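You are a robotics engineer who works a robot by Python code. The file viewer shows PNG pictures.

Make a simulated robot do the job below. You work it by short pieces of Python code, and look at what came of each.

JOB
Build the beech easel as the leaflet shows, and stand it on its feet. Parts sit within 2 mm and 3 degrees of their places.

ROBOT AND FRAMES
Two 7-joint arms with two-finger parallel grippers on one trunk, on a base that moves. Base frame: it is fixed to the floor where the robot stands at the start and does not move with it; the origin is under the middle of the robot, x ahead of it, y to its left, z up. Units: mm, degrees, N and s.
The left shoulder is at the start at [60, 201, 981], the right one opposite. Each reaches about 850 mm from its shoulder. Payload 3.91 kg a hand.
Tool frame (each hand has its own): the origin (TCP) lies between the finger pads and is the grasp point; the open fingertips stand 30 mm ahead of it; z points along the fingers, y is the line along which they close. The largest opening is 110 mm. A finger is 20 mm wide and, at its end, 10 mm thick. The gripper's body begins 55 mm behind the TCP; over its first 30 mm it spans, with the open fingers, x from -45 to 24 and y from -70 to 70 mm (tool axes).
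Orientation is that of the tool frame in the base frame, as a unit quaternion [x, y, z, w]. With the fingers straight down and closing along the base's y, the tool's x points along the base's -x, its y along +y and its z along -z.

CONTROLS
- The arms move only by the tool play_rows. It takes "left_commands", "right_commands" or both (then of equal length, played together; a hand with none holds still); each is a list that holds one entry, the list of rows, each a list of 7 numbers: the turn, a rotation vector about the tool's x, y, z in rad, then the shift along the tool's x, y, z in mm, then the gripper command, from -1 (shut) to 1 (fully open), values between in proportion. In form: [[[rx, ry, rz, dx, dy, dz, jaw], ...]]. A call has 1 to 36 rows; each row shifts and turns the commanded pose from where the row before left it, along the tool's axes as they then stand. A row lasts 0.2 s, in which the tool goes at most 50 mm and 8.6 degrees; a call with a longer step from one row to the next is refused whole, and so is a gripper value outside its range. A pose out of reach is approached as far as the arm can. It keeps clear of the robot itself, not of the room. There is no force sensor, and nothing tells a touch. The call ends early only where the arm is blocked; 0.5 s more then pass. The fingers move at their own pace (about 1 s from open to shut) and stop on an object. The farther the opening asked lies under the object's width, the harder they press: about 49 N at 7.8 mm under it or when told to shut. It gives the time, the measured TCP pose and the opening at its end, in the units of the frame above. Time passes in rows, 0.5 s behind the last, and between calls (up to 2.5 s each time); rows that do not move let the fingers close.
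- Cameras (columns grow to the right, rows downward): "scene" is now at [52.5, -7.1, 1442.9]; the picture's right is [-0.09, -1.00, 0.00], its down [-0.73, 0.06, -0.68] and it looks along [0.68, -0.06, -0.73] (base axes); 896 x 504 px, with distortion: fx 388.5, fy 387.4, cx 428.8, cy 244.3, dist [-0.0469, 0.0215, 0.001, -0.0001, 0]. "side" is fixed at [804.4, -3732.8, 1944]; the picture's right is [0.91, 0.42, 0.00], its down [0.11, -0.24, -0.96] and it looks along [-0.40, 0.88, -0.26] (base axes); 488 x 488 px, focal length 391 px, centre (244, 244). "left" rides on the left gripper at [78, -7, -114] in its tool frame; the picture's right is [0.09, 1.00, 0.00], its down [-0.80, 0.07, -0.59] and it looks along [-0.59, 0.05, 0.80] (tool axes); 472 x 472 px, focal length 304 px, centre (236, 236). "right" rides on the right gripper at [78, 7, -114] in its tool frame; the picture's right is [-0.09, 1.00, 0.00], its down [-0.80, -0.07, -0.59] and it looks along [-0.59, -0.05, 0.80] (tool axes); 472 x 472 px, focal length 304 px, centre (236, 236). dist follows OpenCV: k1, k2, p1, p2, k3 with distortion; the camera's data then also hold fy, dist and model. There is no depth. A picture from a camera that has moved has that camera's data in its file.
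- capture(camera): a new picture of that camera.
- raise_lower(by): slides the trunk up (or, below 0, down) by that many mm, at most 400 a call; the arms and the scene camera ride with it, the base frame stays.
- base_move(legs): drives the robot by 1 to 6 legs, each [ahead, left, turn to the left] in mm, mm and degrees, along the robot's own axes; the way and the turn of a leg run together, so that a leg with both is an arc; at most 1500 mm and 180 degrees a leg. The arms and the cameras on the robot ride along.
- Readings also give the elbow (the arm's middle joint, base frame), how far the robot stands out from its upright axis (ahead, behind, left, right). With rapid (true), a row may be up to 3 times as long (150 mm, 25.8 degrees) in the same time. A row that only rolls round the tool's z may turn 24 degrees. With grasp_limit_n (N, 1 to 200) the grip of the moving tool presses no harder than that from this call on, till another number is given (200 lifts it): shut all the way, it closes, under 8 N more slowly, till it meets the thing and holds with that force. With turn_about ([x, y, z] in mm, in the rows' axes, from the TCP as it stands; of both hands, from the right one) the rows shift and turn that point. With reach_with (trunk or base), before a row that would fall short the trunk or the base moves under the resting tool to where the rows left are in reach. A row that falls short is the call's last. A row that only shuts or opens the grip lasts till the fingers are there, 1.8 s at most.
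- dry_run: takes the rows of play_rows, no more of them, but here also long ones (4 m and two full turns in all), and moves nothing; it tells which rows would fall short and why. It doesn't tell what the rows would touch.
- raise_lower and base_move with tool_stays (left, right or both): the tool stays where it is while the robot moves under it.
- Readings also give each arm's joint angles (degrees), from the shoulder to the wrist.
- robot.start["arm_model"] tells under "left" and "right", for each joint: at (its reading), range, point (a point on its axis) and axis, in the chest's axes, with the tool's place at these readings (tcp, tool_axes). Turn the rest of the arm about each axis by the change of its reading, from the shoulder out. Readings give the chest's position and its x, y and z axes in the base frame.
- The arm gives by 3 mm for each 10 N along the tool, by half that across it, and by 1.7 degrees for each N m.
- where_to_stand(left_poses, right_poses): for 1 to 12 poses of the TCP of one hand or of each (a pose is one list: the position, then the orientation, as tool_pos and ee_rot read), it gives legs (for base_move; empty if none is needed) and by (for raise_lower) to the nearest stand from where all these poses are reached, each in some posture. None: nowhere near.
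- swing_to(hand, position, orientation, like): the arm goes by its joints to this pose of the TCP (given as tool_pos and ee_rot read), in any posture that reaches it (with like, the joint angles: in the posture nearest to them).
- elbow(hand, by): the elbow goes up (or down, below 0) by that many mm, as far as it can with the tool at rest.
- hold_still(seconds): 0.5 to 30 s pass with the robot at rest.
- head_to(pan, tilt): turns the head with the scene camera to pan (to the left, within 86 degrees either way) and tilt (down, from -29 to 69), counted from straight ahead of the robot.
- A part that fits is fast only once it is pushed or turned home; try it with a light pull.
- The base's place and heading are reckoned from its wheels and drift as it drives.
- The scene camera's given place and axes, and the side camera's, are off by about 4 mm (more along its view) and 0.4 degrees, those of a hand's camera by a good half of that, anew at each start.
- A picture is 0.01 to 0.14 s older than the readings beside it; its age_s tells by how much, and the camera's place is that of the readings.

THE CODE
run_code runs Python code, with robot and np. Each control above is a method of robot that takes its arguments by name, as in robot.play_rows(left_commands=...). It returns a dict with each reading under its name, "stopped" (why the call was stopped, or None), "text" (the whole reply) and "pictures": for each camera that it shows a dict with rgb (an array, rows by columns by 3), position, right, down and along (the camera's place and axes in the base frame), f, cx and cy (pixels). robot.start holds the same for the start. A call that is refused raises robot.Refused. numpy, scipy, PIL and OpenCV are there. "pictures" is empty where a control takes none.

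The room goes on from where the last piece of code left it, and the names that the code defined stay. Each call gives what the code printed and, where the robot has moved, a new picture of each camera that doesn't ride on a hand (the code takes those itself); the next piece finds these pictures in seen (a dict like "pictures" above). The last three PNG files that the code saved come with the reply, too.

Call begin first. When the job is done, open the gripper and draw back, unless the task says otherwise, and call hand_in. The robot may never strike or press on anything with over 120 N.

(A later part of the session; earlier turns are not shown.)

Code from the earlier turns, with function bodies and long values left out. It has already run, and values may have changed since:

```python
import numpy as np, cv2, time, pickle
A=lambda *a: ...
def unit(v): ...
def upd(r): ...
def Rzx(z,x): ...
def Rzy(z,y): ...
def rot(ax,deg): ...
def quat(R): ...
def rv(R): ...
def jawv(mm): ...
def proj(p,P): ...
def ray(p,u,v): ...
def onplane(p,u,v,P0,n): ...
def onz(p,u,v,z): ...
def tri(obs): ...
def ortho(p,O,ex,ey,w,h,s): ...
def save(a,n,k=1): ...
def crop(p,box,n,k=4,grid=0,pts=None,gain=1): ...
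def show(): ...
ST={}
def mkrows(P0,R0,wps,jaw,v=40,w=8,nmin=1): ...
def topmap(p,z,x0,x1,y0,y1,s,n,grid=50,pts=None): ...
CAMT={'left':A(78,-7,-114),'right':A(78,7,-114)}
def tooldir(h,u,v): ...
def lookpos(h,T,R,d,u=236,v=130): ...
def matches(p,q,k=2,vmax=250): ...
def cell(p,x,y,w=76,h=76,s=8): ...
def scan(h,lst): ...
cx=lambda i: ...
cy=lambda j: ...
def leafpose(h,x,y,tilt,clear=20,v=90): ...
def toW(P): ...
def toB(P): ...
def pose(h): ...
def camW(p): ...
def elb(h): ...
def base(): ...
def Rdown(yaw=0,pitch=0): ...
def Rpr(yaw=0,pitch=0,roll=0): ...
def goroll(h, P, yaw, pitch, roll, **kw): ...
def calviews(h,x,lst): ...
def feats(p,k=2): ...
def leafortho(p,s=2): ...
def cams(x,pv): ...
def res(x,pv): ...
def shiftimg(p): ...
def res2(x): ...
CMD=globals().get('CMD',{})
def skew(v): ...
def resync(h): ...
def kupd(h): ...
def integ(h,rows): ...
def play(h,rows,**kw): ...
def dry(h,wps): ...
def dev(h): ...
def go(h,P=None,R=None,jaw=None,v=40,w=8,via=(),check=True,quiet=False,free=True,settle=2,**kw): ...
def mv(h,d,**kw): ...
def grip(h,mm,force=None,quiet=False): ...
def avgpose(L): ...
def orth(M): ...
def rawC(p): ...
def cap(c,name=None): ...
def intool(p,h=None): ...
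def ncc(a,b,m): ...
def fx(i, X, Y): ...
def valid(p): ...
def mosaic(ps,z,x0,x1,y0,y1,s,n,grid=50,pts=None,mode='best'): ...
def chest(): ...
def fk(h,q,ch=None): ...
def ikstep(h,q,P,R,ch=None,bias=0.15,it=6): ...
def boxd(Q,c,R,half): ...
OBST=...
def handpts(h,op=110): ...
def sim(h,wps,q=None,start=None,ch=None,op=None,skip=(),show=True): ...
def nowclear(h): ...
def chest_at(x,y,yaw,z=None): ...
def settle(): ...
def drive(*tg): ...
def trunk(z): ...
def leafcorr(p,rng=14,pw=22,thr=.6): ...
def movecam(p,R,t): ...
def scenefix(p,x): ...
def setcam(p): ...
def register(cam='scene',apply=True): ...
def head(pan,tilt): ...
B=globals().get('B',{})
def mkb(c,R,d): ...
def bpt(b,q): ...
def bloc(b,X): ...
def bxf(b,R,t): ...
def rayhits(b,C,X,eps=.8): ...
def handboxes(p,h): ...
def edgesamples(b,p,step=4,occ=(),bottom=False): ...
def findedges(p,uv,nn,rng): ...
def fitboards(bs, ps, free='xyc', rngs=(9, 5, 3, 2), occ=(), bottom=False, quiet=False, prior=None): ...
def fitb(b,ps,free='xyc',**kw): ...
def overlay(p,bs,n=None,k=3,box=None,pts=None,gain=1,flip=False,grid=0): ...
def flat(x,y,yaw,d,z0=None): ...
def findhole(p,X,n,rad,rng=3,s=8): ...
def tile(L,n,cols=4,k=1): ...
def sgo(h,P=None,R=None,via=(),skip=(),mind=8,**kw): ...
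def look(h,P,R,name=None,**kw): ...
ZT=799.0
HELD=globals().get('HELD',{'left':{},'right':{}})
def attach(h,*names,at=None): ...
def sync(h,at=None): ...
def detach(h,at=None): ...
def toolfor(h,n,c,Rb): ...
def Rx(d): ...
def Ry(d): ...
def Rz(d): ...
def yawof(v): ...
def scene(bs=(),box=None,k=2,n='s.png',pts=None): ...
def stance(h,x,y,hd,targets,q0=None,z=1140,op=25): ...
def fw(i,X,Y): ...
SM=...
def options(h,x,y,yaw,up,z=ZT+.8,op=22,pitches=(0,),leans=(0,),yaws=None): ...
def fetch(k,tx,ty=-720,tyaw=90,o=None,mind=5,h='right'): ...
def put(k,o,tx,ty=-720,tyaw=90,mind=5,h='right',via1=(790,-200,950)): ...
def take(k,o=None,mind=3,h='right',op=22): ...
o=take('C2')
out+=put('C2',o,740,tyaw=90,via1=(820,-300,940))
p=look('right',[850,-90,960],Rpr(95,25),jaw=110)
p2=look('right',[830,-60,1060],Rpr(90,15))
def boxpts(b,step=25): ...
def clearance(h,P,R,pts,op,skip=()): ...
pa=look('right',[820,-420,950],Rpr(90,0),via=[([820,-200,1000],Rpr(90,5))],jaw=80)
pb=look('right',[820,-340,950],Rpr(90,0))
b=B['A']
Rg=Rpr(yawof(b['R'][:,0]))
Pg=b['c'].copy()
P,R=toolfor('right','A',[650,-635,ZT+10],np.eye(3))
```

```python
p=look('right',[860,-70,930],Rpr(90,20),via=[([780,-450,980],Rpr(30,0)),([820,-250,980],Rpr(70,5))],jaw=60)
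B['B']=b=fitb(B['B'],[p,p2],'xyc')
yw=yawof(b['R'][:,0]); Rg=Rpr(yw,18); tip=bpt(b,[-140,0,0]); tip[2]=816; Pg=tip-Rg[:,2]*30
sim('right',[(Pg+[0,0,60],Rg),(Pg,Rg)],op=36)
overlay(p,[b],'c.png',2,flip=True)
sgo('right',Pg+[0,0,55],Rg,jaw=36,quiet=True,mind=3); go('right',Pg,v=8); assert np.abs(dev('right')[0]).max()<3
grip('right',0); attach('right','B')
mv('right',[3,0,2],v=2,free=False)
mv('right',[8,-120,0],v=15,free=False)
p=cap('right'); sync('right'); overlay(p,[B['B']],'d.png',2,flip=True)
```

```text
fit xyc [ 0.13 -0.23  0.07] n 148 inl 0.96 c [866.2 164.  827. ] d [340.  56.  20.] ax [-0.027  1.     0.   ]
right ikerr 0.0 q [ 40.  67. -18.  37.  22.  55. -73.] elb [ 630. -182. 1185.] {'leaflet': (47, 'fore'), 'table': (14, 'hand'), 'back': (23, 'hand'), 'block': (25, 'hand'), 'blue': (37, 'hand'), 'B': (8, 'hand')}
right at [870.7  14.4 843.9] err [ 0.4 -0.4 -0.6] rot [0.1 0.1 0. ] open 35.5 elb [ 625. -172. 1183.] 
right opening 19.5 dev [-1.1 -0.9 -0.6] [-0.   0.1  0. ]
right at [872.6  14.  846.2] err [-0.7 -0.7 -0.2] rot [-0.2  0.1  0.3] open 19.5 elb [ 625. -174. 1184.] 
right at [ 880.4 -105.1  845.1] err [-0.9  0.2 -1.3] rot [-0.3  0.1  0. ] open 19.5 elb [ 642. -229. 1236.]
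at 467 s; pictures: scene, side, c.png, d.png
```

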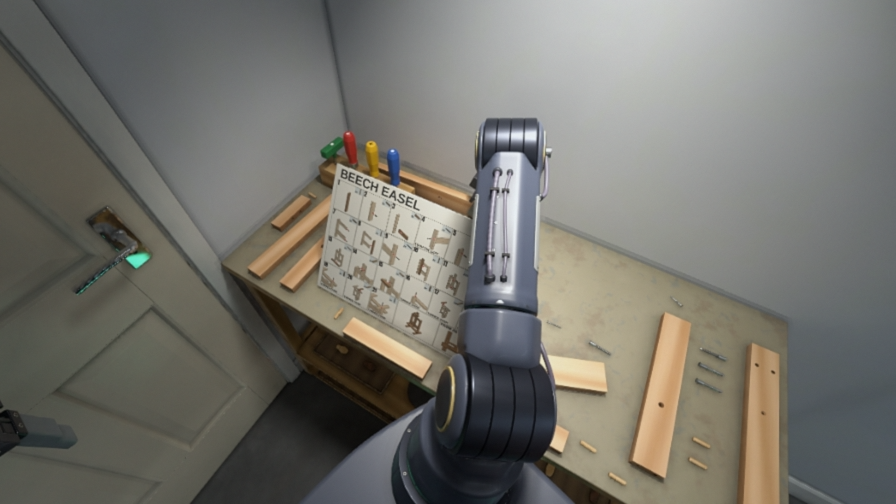

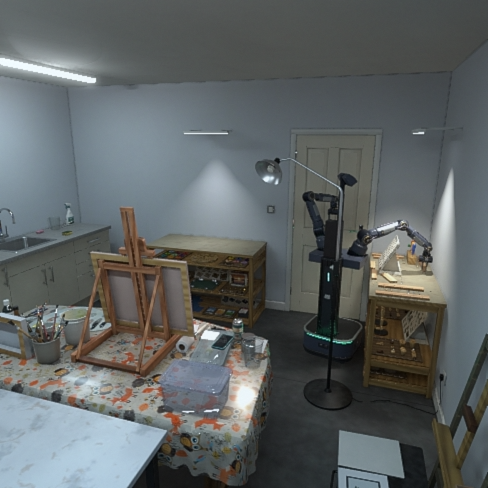

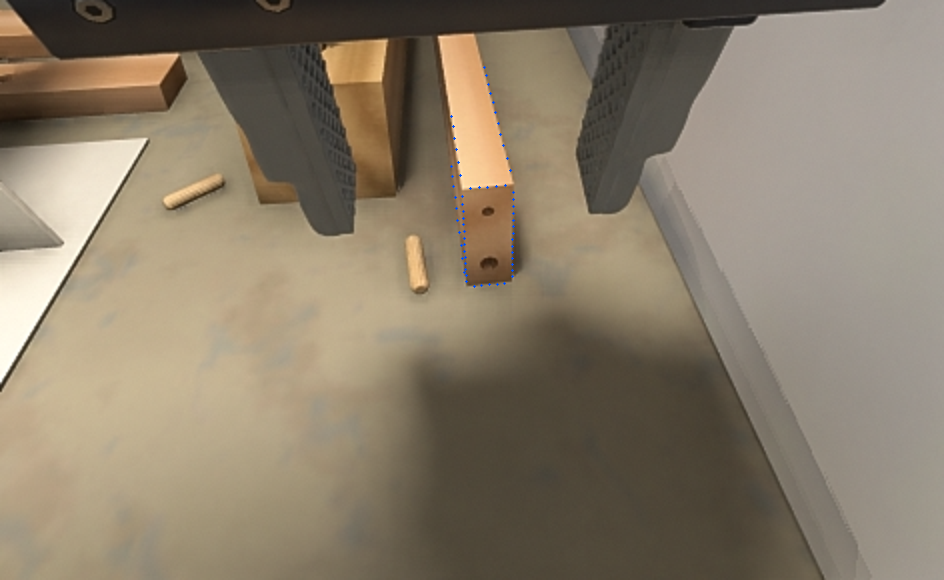

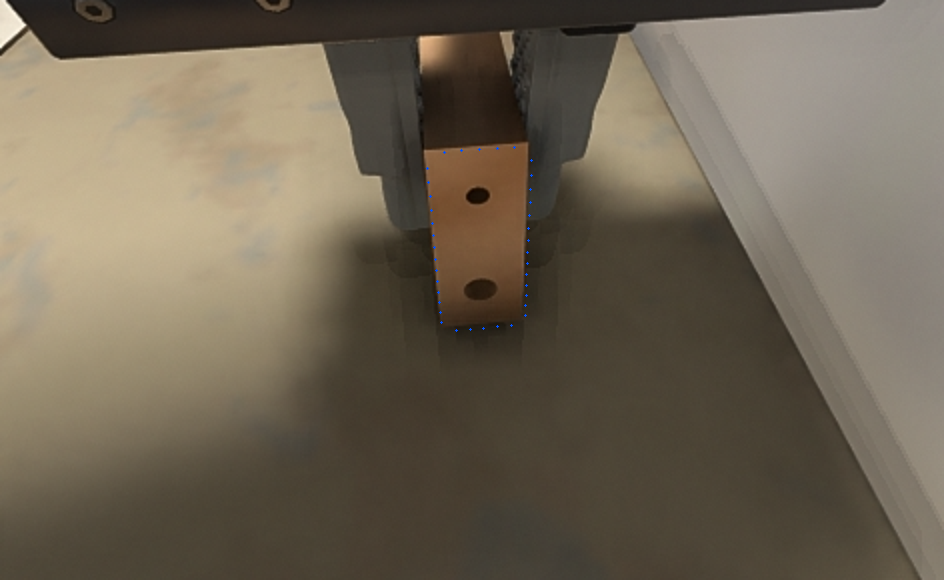

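```python
mv('right',[0,-260,0],v=20,free=False,quiet=True); mv('right',[-40,-100,0],v=20,free=False,quiet=True); mv('right',[0,0,-2.3],v=2,free=False,quiet=True)
grip('right',40); detach('right'); mv('right',[0,0,80],quiet=True)
p=cap('right'); b=B['B']; b['c'][2]=ZT+28; p2=look('right',[800,-380,980],Rpr(90,5),jaw=80); B['B']=b=fitb(b,[p,p2],'xyc')
Rg=Rpr(yawof(b['R'][:,0])); Pg=b['c'].copy(); Pg[2]=ZT+12+30
sgo('right',Pg+[0,0,60],Rg,quiet=True,jaw=40); go('right',Pg,v=12); assert np.abs(dev('right')[0]).max()<3
grip('right',0); attach('right','B'); mv('right',[0,0,80],v=15,quiet=True)
P,R=toolfor('right','B',[640,-812,ZT+16+28],Rzx([0,1,0],[1,0,0]))
sgo('right',P+[0,0,60],R,via=[([770,-520,930],Rg),([720,-640,930],Rpr(45))],v=30,w=6)
go('right',P+[0,0,4],R,v=15,quiet=True); go('right',P+[0,0,-.3],R,v=2,free=False); grip('right',40); detach('right'); mv('right',[0,0,90],quiet=True)
p=cap('right'); overlay(p,[B['B'],B['mast']],'c.png',2,flip=True)
```

```text
right opening 39.4 dev [-0.4  0.8  0.3] [-0.1 -0.3  0.1]
fit xyc [0.41 1.72 0.35] n 123 inl 0.99 c [ 837.6 -314.3  827. ] d [340.  56.  20.] ax [-0.033  0.999  0.   ]
right at [ 838.4 -315.8  841.7] err [ 0.8 -1.5  0.7] rot [-0.1  0.1  0.2] open 39.7 elb [ 637. -285. 1287.] 
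right opening 19.8 dev [ 0.6 -1.2  0.6] [-0.   0.1  0.1]
right at [ 639.8 -812.9  918.5] err [ 0.1 -0.7  1.4] rot [-0.3 -0.  -0.1] open 19.8 elb [ 601. -530. 1254.] 
right at [ 639.4 -811.5  859.1] err [-0.3  0.6  2.3] rot [-0.4 -0.1 -0.1] open 19.8 elb [ 609. -544. 1221.] 
right opening 39.7 dev [-0.9  0.6 -0.4] [-0. -0.  0.]
at 494 s; pictures: scene, side, c.png
```

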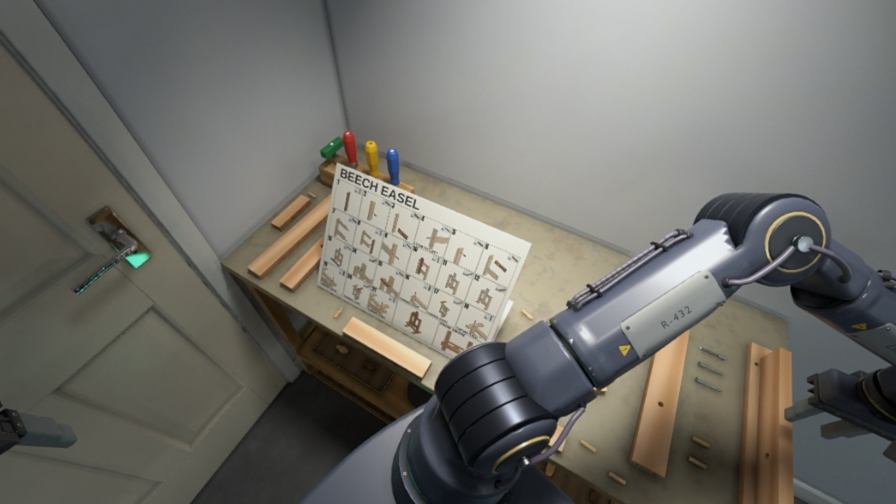

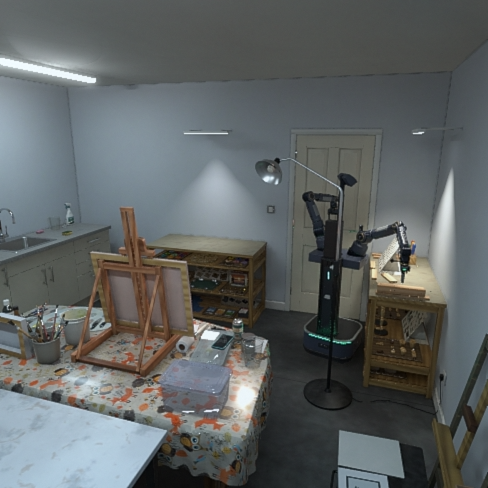

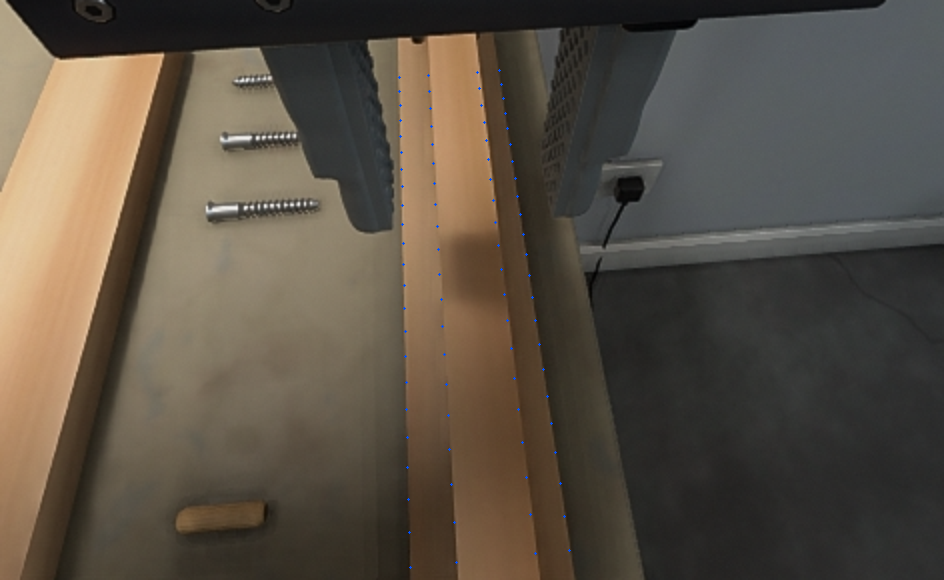

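```python
pw=look('right',[850,-627,900],Rpr(0,10),via=[([700,-700,980],Rpr(0,0))],jaw=80)
pd=look('right',[800,-20,930],Rpr(90,12),via=[([800,-450,980],Rpr(30,0)),([800,-250,980],Rpr(70,5))],jaw=110)
a=mosaic([pw],801.5,840,900,-660,-595,8,None,10); b_=mosaic([pd],803,700,870,-20,95,4,None,10)
tile([a,b_],'c.png')
```

```text
at 502 s; pictures: scene, side, c.png
```

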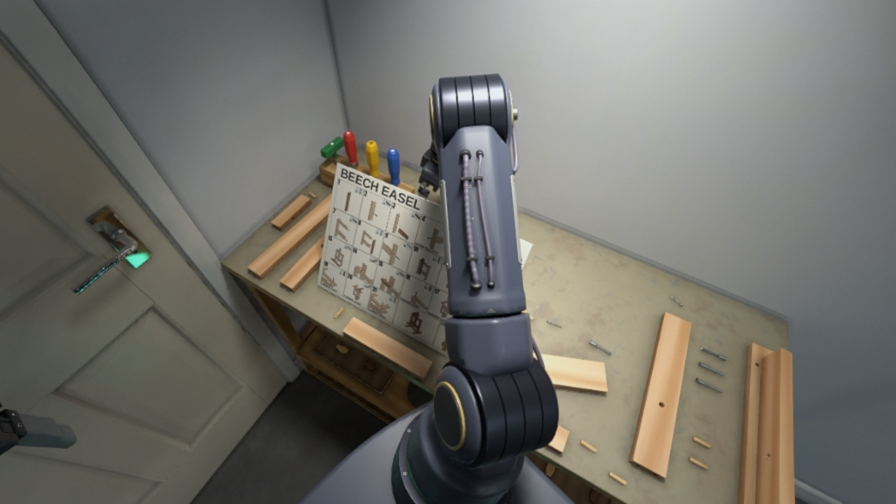

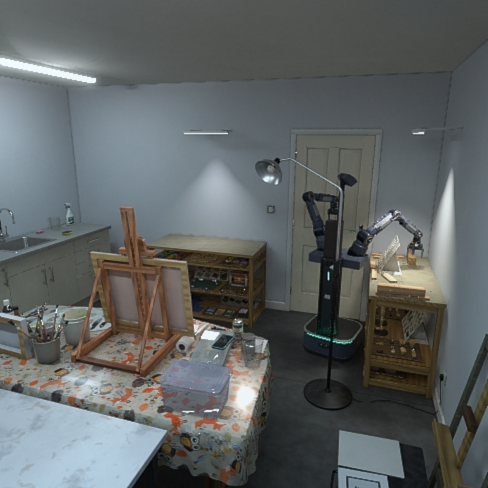

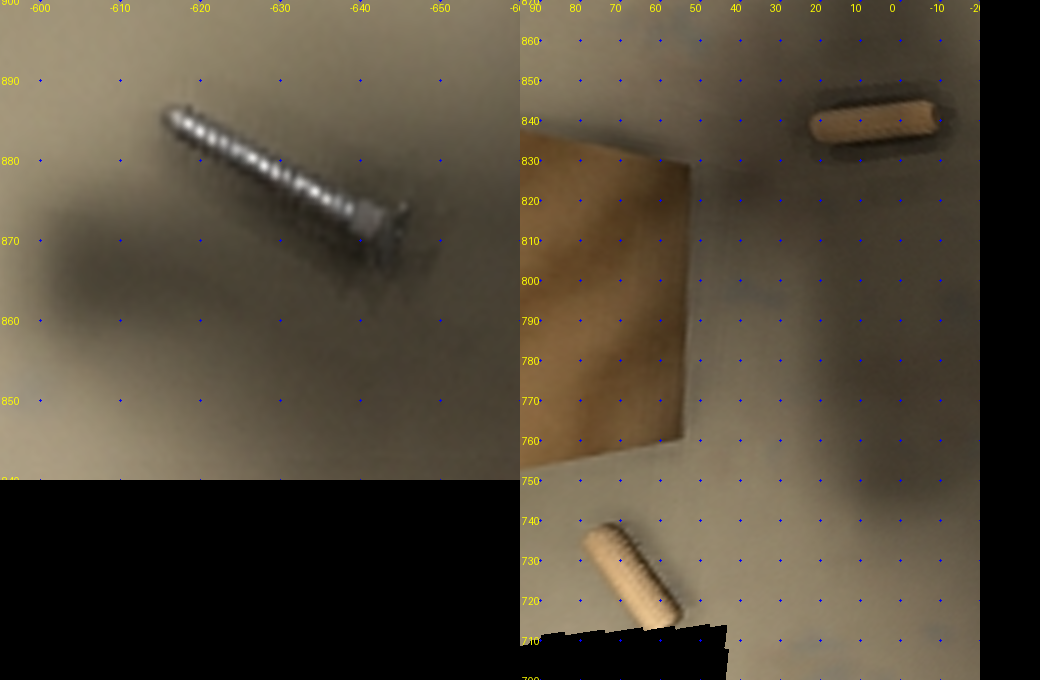

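```python
SM['D4']=(839.8,6.5,-85); SM['D3']=(725,66.5,37); SM['W2']=(878,-630.5,-119)
o=take('D4'); out=put('D4',o,620)
os_=options('right',*SM['D3'],930,pitches=(-10,0,10,20),leans=(-16,-8,0,8,16),yaws=(37,55,70),op=26)
for o in os_[:8]: print(round(o[0],1),o[1:4],o[7],{a:b for a,b in o[8].items() if b[0]<40})
tile(out,'c.png')
```

```text
D4 95 15 0 {}
D4 dev [0.2 0.8 0.1] width 6.4 6.4
[85.4, 42.2, -55.4, 101.2, 65.2, 37.7, -5.1]
-1.0 (37, 0, 8) [ 25.  63. -16.  58.   6.  49.   3.] {'leaflet': (6, 'hand'), 'block': (10, 'hand'), 'blue': (3, 'hand')}
-2.0 (37, 0, 16) [ 29.  61. -13.  58.  14.  49.  -6.] {'leaflet': (17, 'hand'), 'block': (10, 'hand'), 'blue': (6, 'hand')}
-3.0 (55, 10, 8) [ 26.  58. -13.  67.   7.  36. -17.] {'leaflet': (3, 'hand'), 'block': (6, 'hand'), 'blue': (12, 'hand')}
-4.0 (55, 0, 0) [ 22.  65. -16.  56.  -4.  51.  -5.] {'leaflet': (-4, 'fore'), 'block': (0, 'hand'), 'blue': (2, 'hand')}
-5.0 (70, 20, 8) [ 32.  55.  -7.  74.  14.  27. -43.] {'leaflet': (5, 'fore'), 'block': (3, 'hand'), 'blue': (14, 'hand'), 'rib1': (25, 'hand')}
-5.0 (37, 0, 0) [ 21.  65. -18.  56.  -2.  51.  12.] {'leaflet': (-5, 'fore'), 'block': (10, 'hand'), 'blue': (10, 'hand'), 'rib1': (27, 'hand')}
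-5.0 (55, 0, 8) [ 26.  64. -13.  54.   3.  54. -13.] {'leaflet': (12, 'fore'), 'block': (1, 'hand'), 'blue': (-1, 'hand')}
-6.0 (55, 10, 16) [ 31.  58. -10.  65.  15.  41. -26.] {'leaflet': (18, 'hand'), 'block': (4, 'hand'), 'blue': (17, 'hand')}
at 524 s; pictures: scene, side, c.png
```

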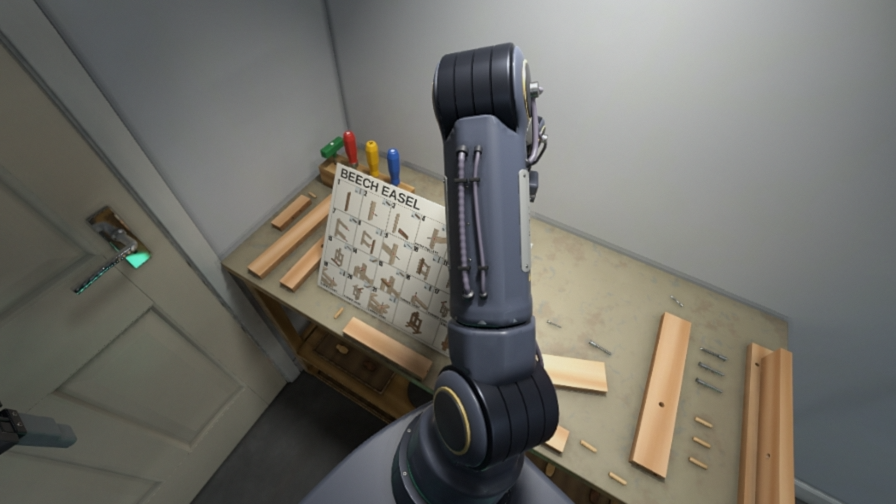

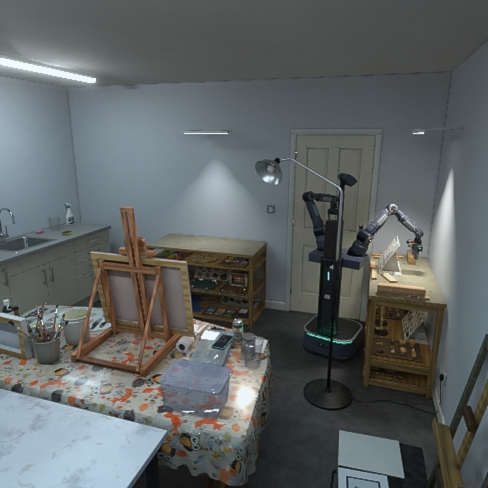

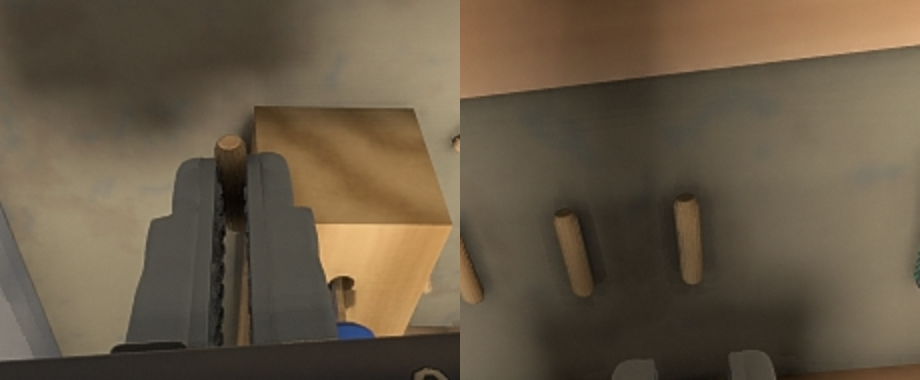

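```python
def surf(x0,x1,y0,y1,z0,z1,st=14):
    g=[np.linspace(a,b,max(2,int((b-a)/st)+1)) for a,b in((x0,x1),(y0,y1),(z0,z1))]
    P=np.stack(np.meshgrid(*g,indexing='ij'),-1).reshape(-1,3); m=np.zeros(len(P),bool)
    for k in range(3): m|=(P[:,k]==g[k][0])|(P[:,k]==g[k][-1])
    return P[m]
_HP={}
def handpts(h,op=110):
    k=(h,int(op+.99))
    if k not in _HP:
        o=k[1]/2; L=[]
        for s in(-1,1): L+=[surf(-10,10,o,o+10,12,30,9)*[1,s,1],surf(-10,10,o,o+15,-15,12,9)*[1,s,1],surf(-11,11,o,o+20,-55,-15)*[1,s,1]]
        L+=[surf(-45,24,-70,70,-85,-55,17),surf(-48,32,-66,66,-125,-85,22),surf(-18,24,-20,20,-30,12,20)+CAMT[h]]
        L+=[[[46*np.cos(a),50*np.sin(a),c] for a in np.arange(12)*np.pi/6 for c in(-150,-180,-205,-230,-250)]]
        _HP[k]=np.vstack(L)
    return _HP[k]
os_=options('right',721,63.5,37,900,pitches=(20,30,40),leans=(0,8),yaws=(50,60,70),op=26)
for o in sorted(os_,key=lambda o:-min(v[0] for v in o[8].values()))[:8]: print(round(o[0],1),o[1:4],o[7],{a:b for a,b in o[8].items() if b[0]<40})
```

```text
-6.0 (70, 20, 8) [ 32.  55.  -7.  75.  15.  26. -44.] {'leaflet': (2, 'fore'), 'block': (7, 'hand'), 'blue': (19, 'hand'), 'rib1': (22, 'hand')}
-16.0 (70, 30, 8) [ 41.  53.   4.  83.  25.  12. -61.] {'leaflet': (-6, 'fore'), 'block': (8, 'hand'), 'blue': (35, 'hand'), 'rib1': (15, 'hand')}
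-18.0 (60, 20, 8) [ 29.  54. -10.  78.  15.  21. -33.] {'leaflet': (-10, 'fore'), 'block': (9, 'hand'), 'blue': (27, 'hand'), 'rib1': (21, 'hand')}
-24.0 (70, 40, 8) [ 59.  57.  27.  89.  29.  -1. -79.] {'leaflet': (-12, 'fore'), 'block': (10, 'hand'), 'blue': (37, 'hand'), 'rib1': (15, 'hand')}
-25.0 (70, 20, 0) [ 26.  55. -12.  79.   7.  18. -35.] {'leaflet': (-21, 'fore'), 'block': (9, 'hand'), 'blue': (18, 'hand'), 'rib1': (7, 'hand')}
-29.0 (50, 20, 8) [ 25.  54. -13.  80.  14.  17. -20.] {'leaflet': (-21, 'fore'), 'block': (12, 'hand'), 'blue': (35, 'hand'), 'rib1': (26, 'hand')}
-34.0 (60, 30, 8) [ 38.  52.   2.  87.  23.   5. -47.] {'leaflet': (-24, 'fore'), 'block': (11, 'hand'), 'blue': (38, 'hand'), 'rib1': (9, 'hand')}
-33.0 (60, 20, 0) [ 21.  55. -17.  80.   6.  16. -21.] {'leaflet': (-29, 'fore'), 'block': (10, 'hand'), 'blue': (27, 'hand'), 'rib1': (13, 'hand')}
at 524 s; pictures: none, as the robot has not moved
```

```python
os_=options('right',719.4,62.3,37,880,pitches=(0,6,12),leans=(10,14,18),yaws=(37,45,55),op=18)
os_=sorted(os_,key=lambda o:-min(v[0] for v in o[8].values()))
for o in os_[:8]: print(round(o[0],1),o[1:4],o[7],{a:b for a,b in o[8].items() if b[0]<40})
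```

```text
3.8 (45, 6, 18) [ 30.  58. -11.  66.  18.  42. -18.] {'leaflet': (18, 'hand'), 'block': (14, 'hand'), 'blue': (17, 'hand')}
2.8 (37, 6, 18) [ 29.  57. -12.  69.  19.  37. -12.] {'leaflet': (13, 'hand'), 'block': (17, 'hand'), 'blue': (21, 'hand')}
3.8 (45, 6, 14) [ 28.  59. -13.  66.  14.  40. -14.] {'leaflet': (12, 'fore'), 'block': (14, 'hand'), 'blue': (18, 'hand')}
2.6 (55, 12, 14) [ 30.  57. -10.  70.  15.  35. -26.] {'leaflet': (12, 'fore'), 'block': (12, 'hand'), 'blue': (20, 'hand'), 'rib1': (38, 'hand')}
0.6 (55, 12, 18) [ 32.  57.  -9.  69.  19.  38. -31.] {'leaflet': (18, 'fore'), 'block': (12, 'hand'), 'blue': (20, 'hand'), 'rib1': (39, 'hand')}
-0.4 (45, 12, 18) [ 31.  56. -10.  73.  21.  32. -22.] {'leaflet': (11, 'fore'), 'block': (16, 'hand'), 'blue': (27, 'hand')}
3.8 (55, 6, 10) [ 26.  60. -13.  64.   8.  43. -18.] {'leaflet': (10, 'fore'), 'block': (10, 'hand'), 'blue': (11, 'hand'), 'rib1': (37, 'hand')}
1.8 (55, 6, 14) [ 29.  60. -12.  63.  12.  45. -22.] {'leaflet': (17, 'fore'), 'block': (10, 'hand'), 'blue': (11, 'hand'), 'rib1': (38, 'hand')}
at 524 s; pictures: none, as the robot has not moved
```

```python
o=os_[2]; _,yw,pt,ln,P,R,U,_,_=o
sgo('right',U+[25,-90,0],R,jaw=18,quiet=True); sgo('right',U,R,quiet=True,v=20); print(dev('right'),nowclear('right'))
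p0=cap('right')
go('right',P+[0,0,10],R,v=12,quiet=True); print(dev('right'),nowclear('right')); assert np.abs(dev('right')[0]).max()<3
go('right',P+[0,0,-1],R,v=4,free=False); grip('right',12); mv('right',[0,0,-2.5],v=2,free=False); grip('right',0)
go('right',U,R,v=15,quiet=True); sgo('right',U+[25,-90,0],R,quiet=True); print(ST['right_opening'])
p1=cap('right'); tile([p0['rgb'][:290],p1['rgb'][:290]],'c.png',2,2)
```

```text
(array([0. , 1.2, 0.1]), array([-0.1, -0.1, -0. ])) {'leaflet': (22, 'hand'), 'table': (46, 'hand'), 'block': (14, 'hand'), 'blue': (16, 'hand'), 'yellow': (60, 'hand'), 'rib1': (59, 'hand')}
(array([ 0.1, -0. , -0.1]), array([-0.,  0., -0.])) {'leaflet': (13, 'fore'), 'table': (10, 'hand'), 'block': (14, 'hand'), 'blue': (17, 'hand'), 'yellow': (61, 'hand'), 'rib1': (43, 'hand')}
right at [723.   55.6 834.7] err [ 1.  -0.1  1.8] rot [-0.1 -0.1 -0.1] open 17.9 elb [ 561. -126. 1251.] 
right opening 11.9 dev [ 0.3 -1.6  0.7] [ 0.1  0.4 -0.1]
right at [722.3  54.1 833.6] err [ 0.3 -1.7  3.2] rot [ 0.1  0.3 -0.1] open 11.7 elb [ 563. -128. 1253.] 
right opening 6.1 dev [ 0.9 -0.7  3. ] [ 0.1  0.1 -0. ]
6.1
at 536 s; pictures: scene, side, c.png
```

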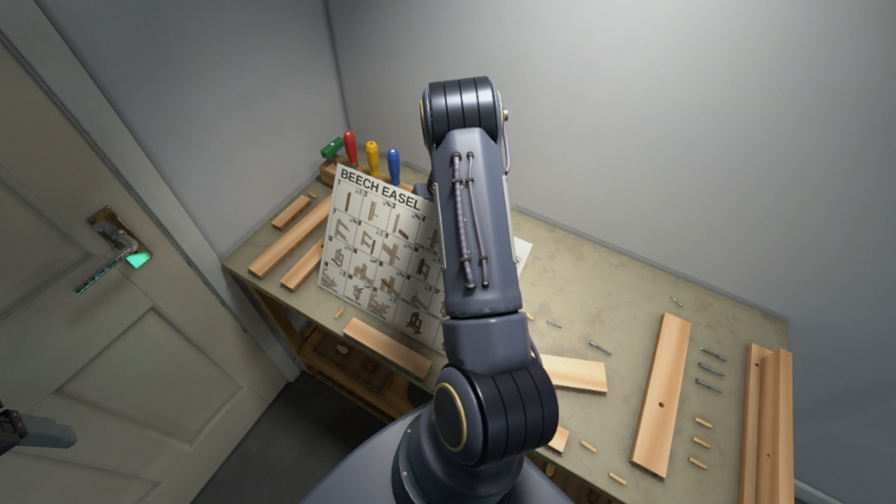

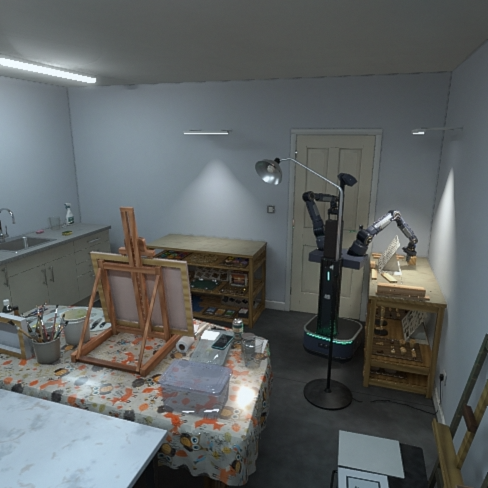

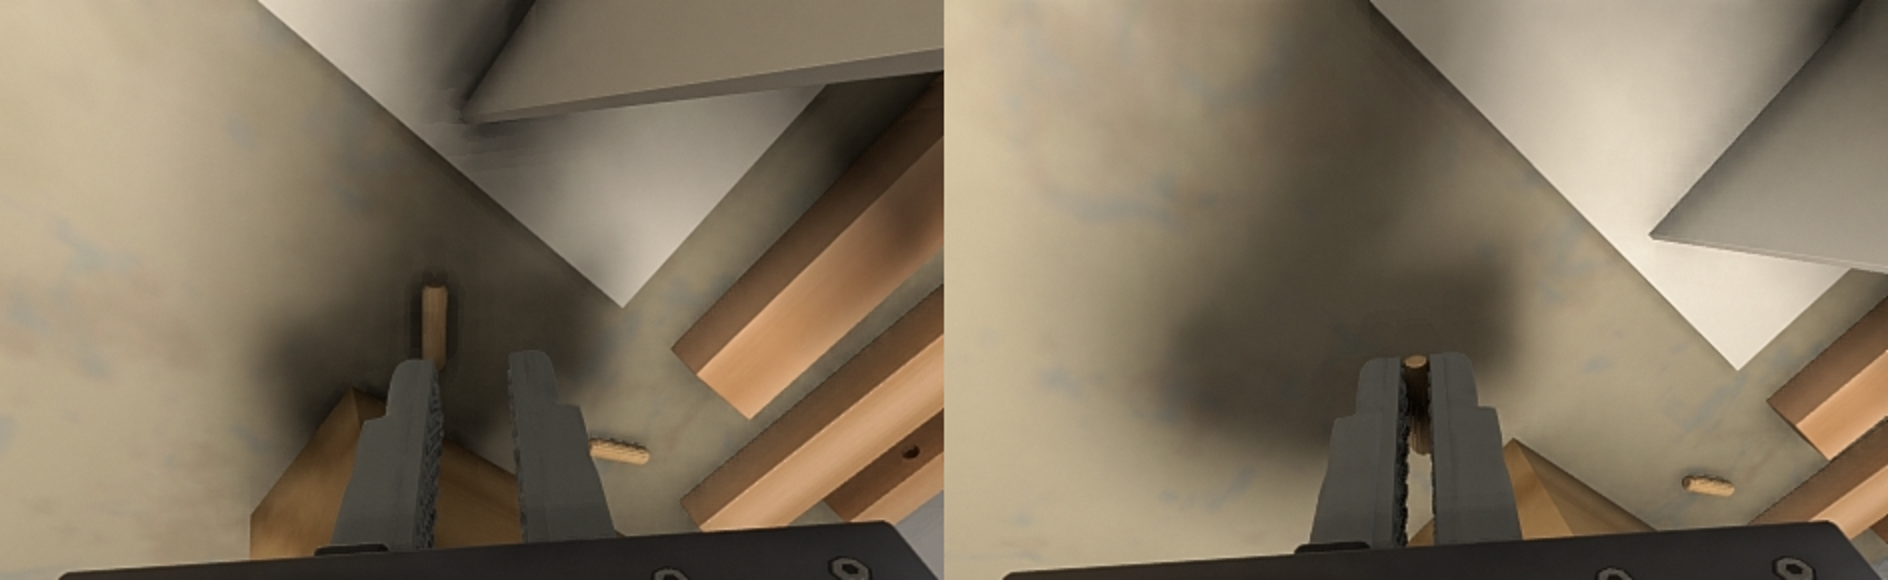

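```python
R0=Rpr(45,6); P0=A(725,66.5,ZT+1)-R0@A(-5,0,30)*[1,1,0]-[0,0,(R0@A(10,0,30))[2]]
SM['D3']=(725,66.5,45); go('right',CMD['right'][0]+[20,-60,40],R0,quiet=True)
out=put('D3',(0,45,6,0,P0,R0,None,0,0),660)
sgo('right',[800,-500,960],Rpr(0,0),quiet=True)
o=options('right',*SM['W2'],900,z=ZT+.2,yaws=(-119,))[0]; print(o[7])
o=take('W2',o,op=18) if False else o
_,yw,pt,ln,P,R,U,_,_=o
sgo('right',U,R,via=[([840,-560,930],Rpr(-60,0))],jaw=18,quiet=True); go('right',P+[0,0,8],R,quiet=True,v=25); go('right',P+[0,0,-1],R,v=3,free=False); grip('right',0)
mv('right',[0,0,80],v=20,quiet=True); print(ST['right_opening'])
p=cap('right'); out.append(crop(p,(190,130,290,230),None,5)); tile(out,'c.png')
```

```text
right at [ 657.4 -711.6  899.8] err [-2.6  0.3 -1.3] rot [-0.2  0.1 -0.3] open 18.3 elb [ 643. -426. 1266.] DEVIATES
[88.2, 45.8, -55.3, 89.7, 60.6, 52.1, 3.6]
[ 94.  62. -27.  41.  32.  62.  80.]
right at [ 877.7 -631.5  829.4] err [-0.3 -1.   1.2] rot [ 0.   0.2 -0.2] open 17.9 elb [ 674. -420. 1147.] 
right opening 2.4 dev [ 0.3 -1.2  2. ] [-0.1  0.1 -0.2]
2.4
at 563 s; pictures: scene, side, c.png
```

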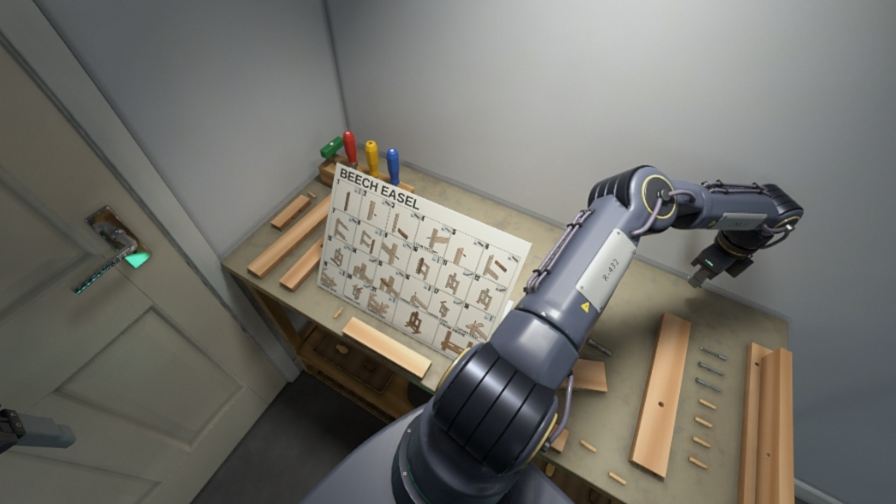

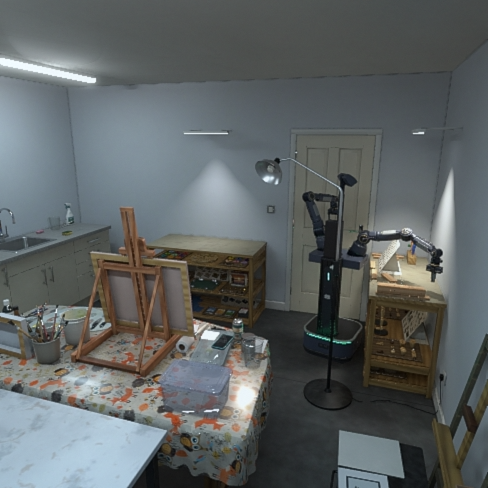

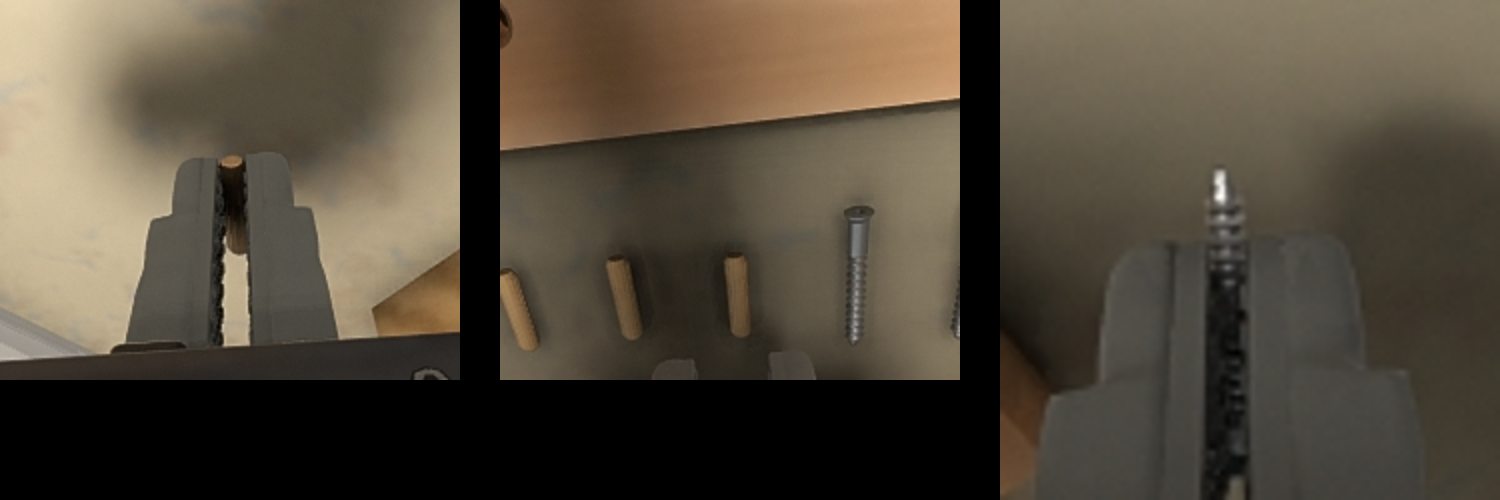

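```python
R=Rpr(-90,0); sgo('right',[505,-720,900],R,via=[([720,-680,930],Rpr(-100,0))],quiet=True); go('right',[505,-720,836],quiet=True,v=20); go('right',[505,-720,829.3],v=3,free=False,quiet=True)
grip('right',16); mv('right',[0,0,70],quiet=True); SM['W2']=(505,-720,-90)
# heads: look along the screws' axes
R=Rpr(-90,42); T=A(720,-695,804); P=lookpos('right',T,R,178,236,110); print(P,(P+handpts('right',60)@R.T)[:,2].min())
sim('right',[(P+[0,0,60],R),(P,R)],op=70)
R2=Rpr(-20,42); T2=A(668,-385,803); print(ST['right_joint angles'])
```

```text
right opening 16.4 dev [-0.6  0.3  1. ] [ 0.   0.  -0.1]
[ 716.583 -681.698  870.975] 841.9898026984687
right ikerr 0.0 q [ 63.  57. -61.  97.  35.  13.  49.] elb [ 665. -308. 1220.] {'table': (43, 'hand'), 'A': (39, 'hand')}
[106.3, 43.2, -50.2, 103.7, 65.9, 54.1, -24.6]
at 570 s; pictures: scene, side
```

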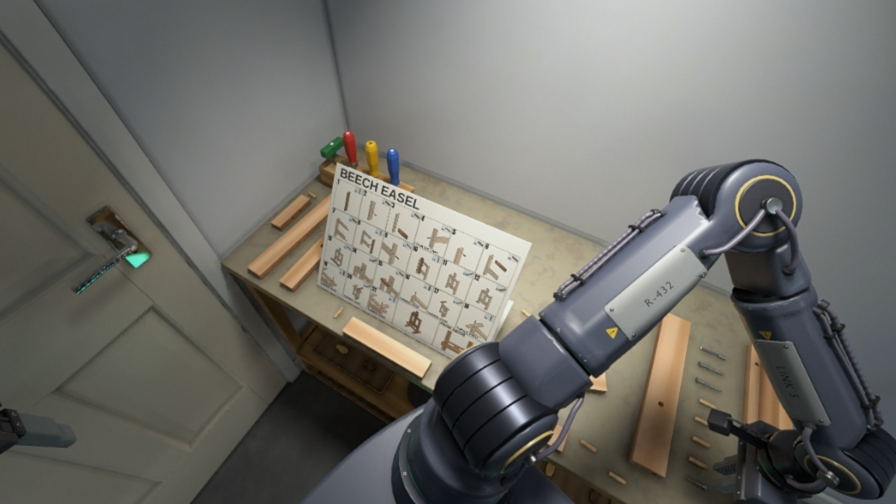

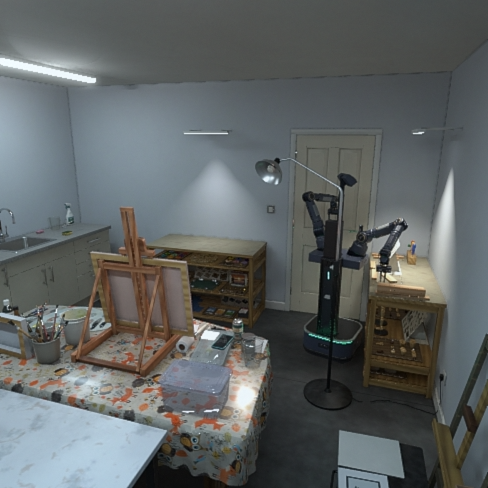

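```python
R=Rpr(-90,45); T=A(720,-695,804); P=lookpos('right',T,R,150,236,130)
sgo('right',P+[0,0,50],R,jaw=90,quiet=True); ph=look('right',P,R)
a=ortho(ph,[755,-695,818],[-1,0,0],[0,0,-1],70,24,20); save(a,'c.png')
mv('right',[0,0,90],quiet=True)
sgo('right',[720,-120,1180],Rpr(60,10),via=[([760,-450,1050],Rpr(-20,10)),([760,-350,1180],Rpr(20,10))],jaw=110,quiet=True)
drive((134,-170,75)); head(-30,55); register(); print(nowclear('left'),nowclear('right'))
pt=look('right',[790,180,1130],Rpr(90,10))
save(pt['rgb'][:290][::-1,::-1],'d.png',3)
```

```text
base (array([ 133.8, -167.1]), np.float64(75.2), 1131.1)
register n 97 shift [-0.29 -2.77  0.25] med res 0.17
{} {}
at 586 s; pictures: scene, side, c.png, d.png
```

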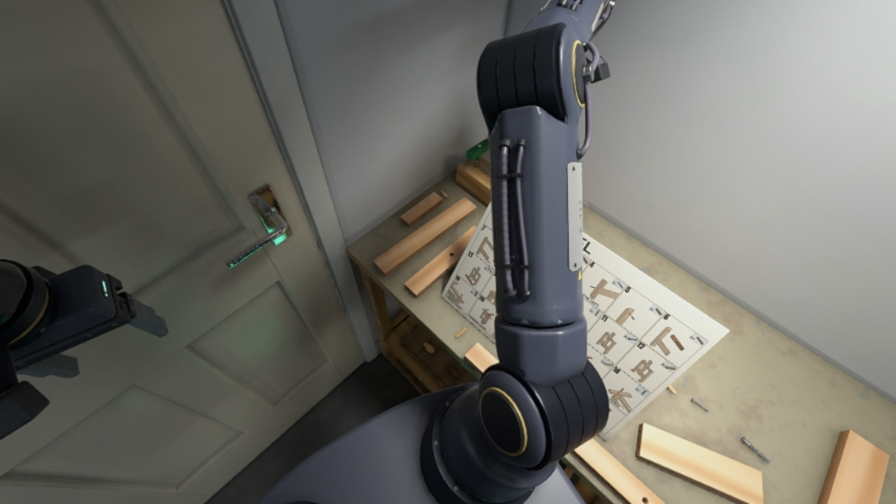

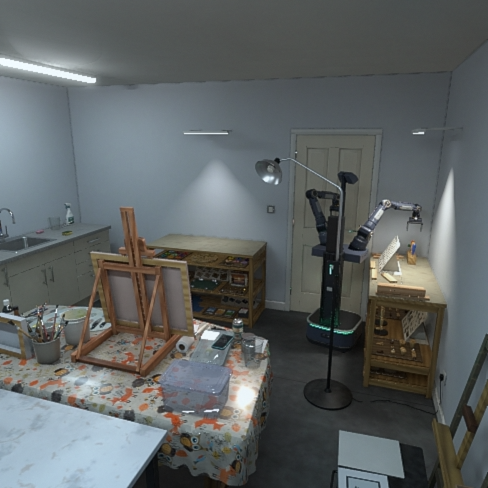

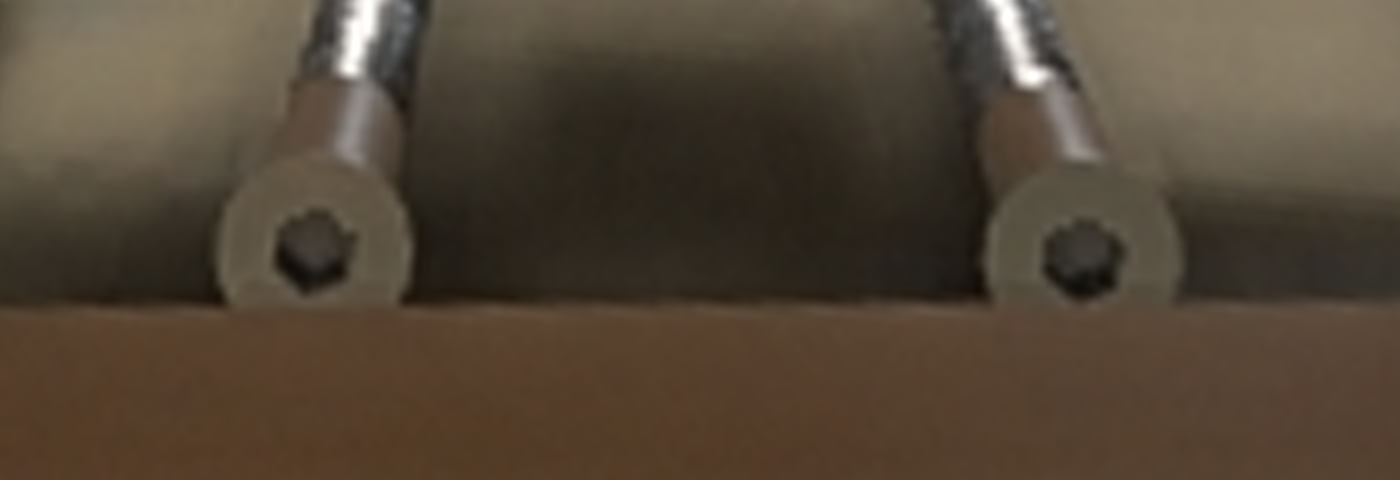

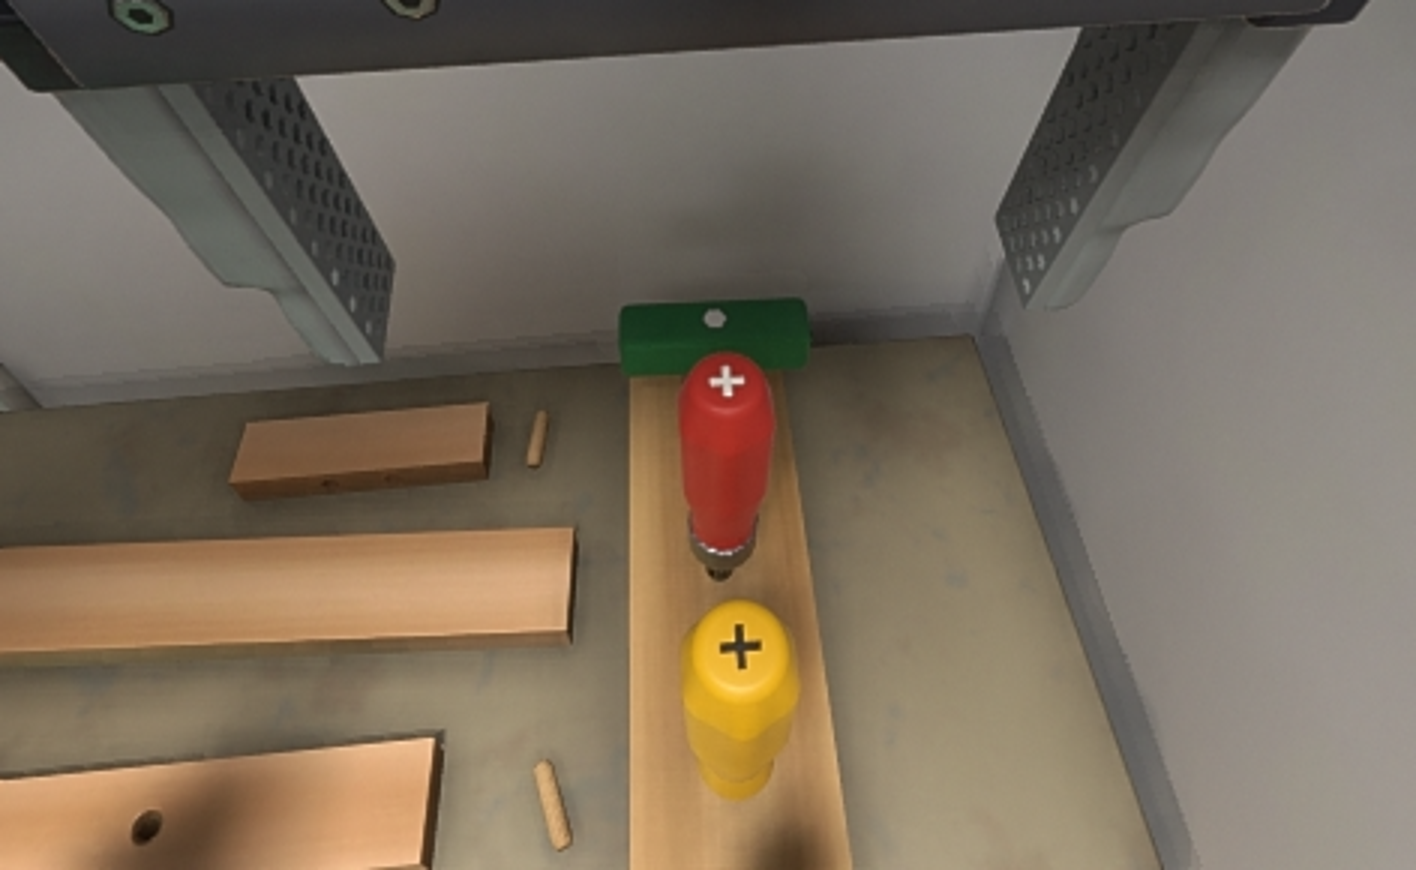

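```python
B['f2']=flat(564,172,0,(238,40,18)); B['ledge']=flat(587,257,-3.5,(300,45,18)); B['clamp']=flat(632,324,0,(120,32,18)); B['urail']=flat(441,-110,90,(198,40,18))
for P,R in[([730,230,950],Rpr(10,35)),([700,225,930],Rpr(20,30)),([720,250,1000],Rpr(25,25))]:
    sim('right',[([650,200,1150],Rpr(40,20)),(A(P)+[-40,0,100],R),(P,R)])
```

```text
right ikerr 0.0 q [-14.  57. -57.  90.  -0.  17.  51.] elb [ 412.  103. 1330.] {'leaflet': (20, 'hand'), 'block': (51, 'hand'), 'blue': (59, 'hand'), 'yellow': (15, 'hand'), 'red': (32, 'hand'), 'green': (13, 'hand')}
right ikerr 0.0 q [-11.  52. -50.  95.   1.  12.  38.] elb [ 432.   85. 1346.] {'leaflet': (7, 'hand'), 'block': (42, 'hand'), 'yellow': (37, 'hand'), 'red': (48, 'hand'), 'green': (55, 'hand')}
right ikerr 0.0 q [-10.  45. -49.  84.   5.  30.  24.] elb [ 448.   53. 1371.] {'leaflet': (54, 'hand'), 'door': (54, 'hand'), 'yellow': (28, 'hand'), 'red': (16, 'hand'), 'green': (42, 'hand')}
at 586 s; pictures: none, as the robot has not moved
```

```python
sgo('right',[650,230,1150],Rpr(20,20),quiet=True)
pa=look('right',[700,240,1010],Rpr(5,42)); print(nowclear('right'))
pb=look('right',[725,238,950],Rpr(5,38)); print(nowclear('right'))
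sgo('right',[700,240,1010],Rpr(5,42),quiet=True); sgo('right',[650,230,1150],Rpr(20,20),quiet=True)
tile([ortho(q,[799,340,1020],[0,-1,0],[0,0,-1],290,170,5) for q in(pa,pb)],'c.png',1)
```

```text
{'leaflet': (35, 'hand'), 'door': (60, 'hand'), 'yellow': (51, 'hand'), 'red': (55, 'hand'), 'green': (38, 'hand')}
{'leaflet': (34, 'hand'), 'door': (63, 'hand'), 'block': (52, 'hand'), 'blue': (68, 'hand'), 'yellow': (25, 'hand'), 'red': (35, 'hand'), 'green': (12, 'hand')}
at 594 s; pictures: scene, side, c.png
```

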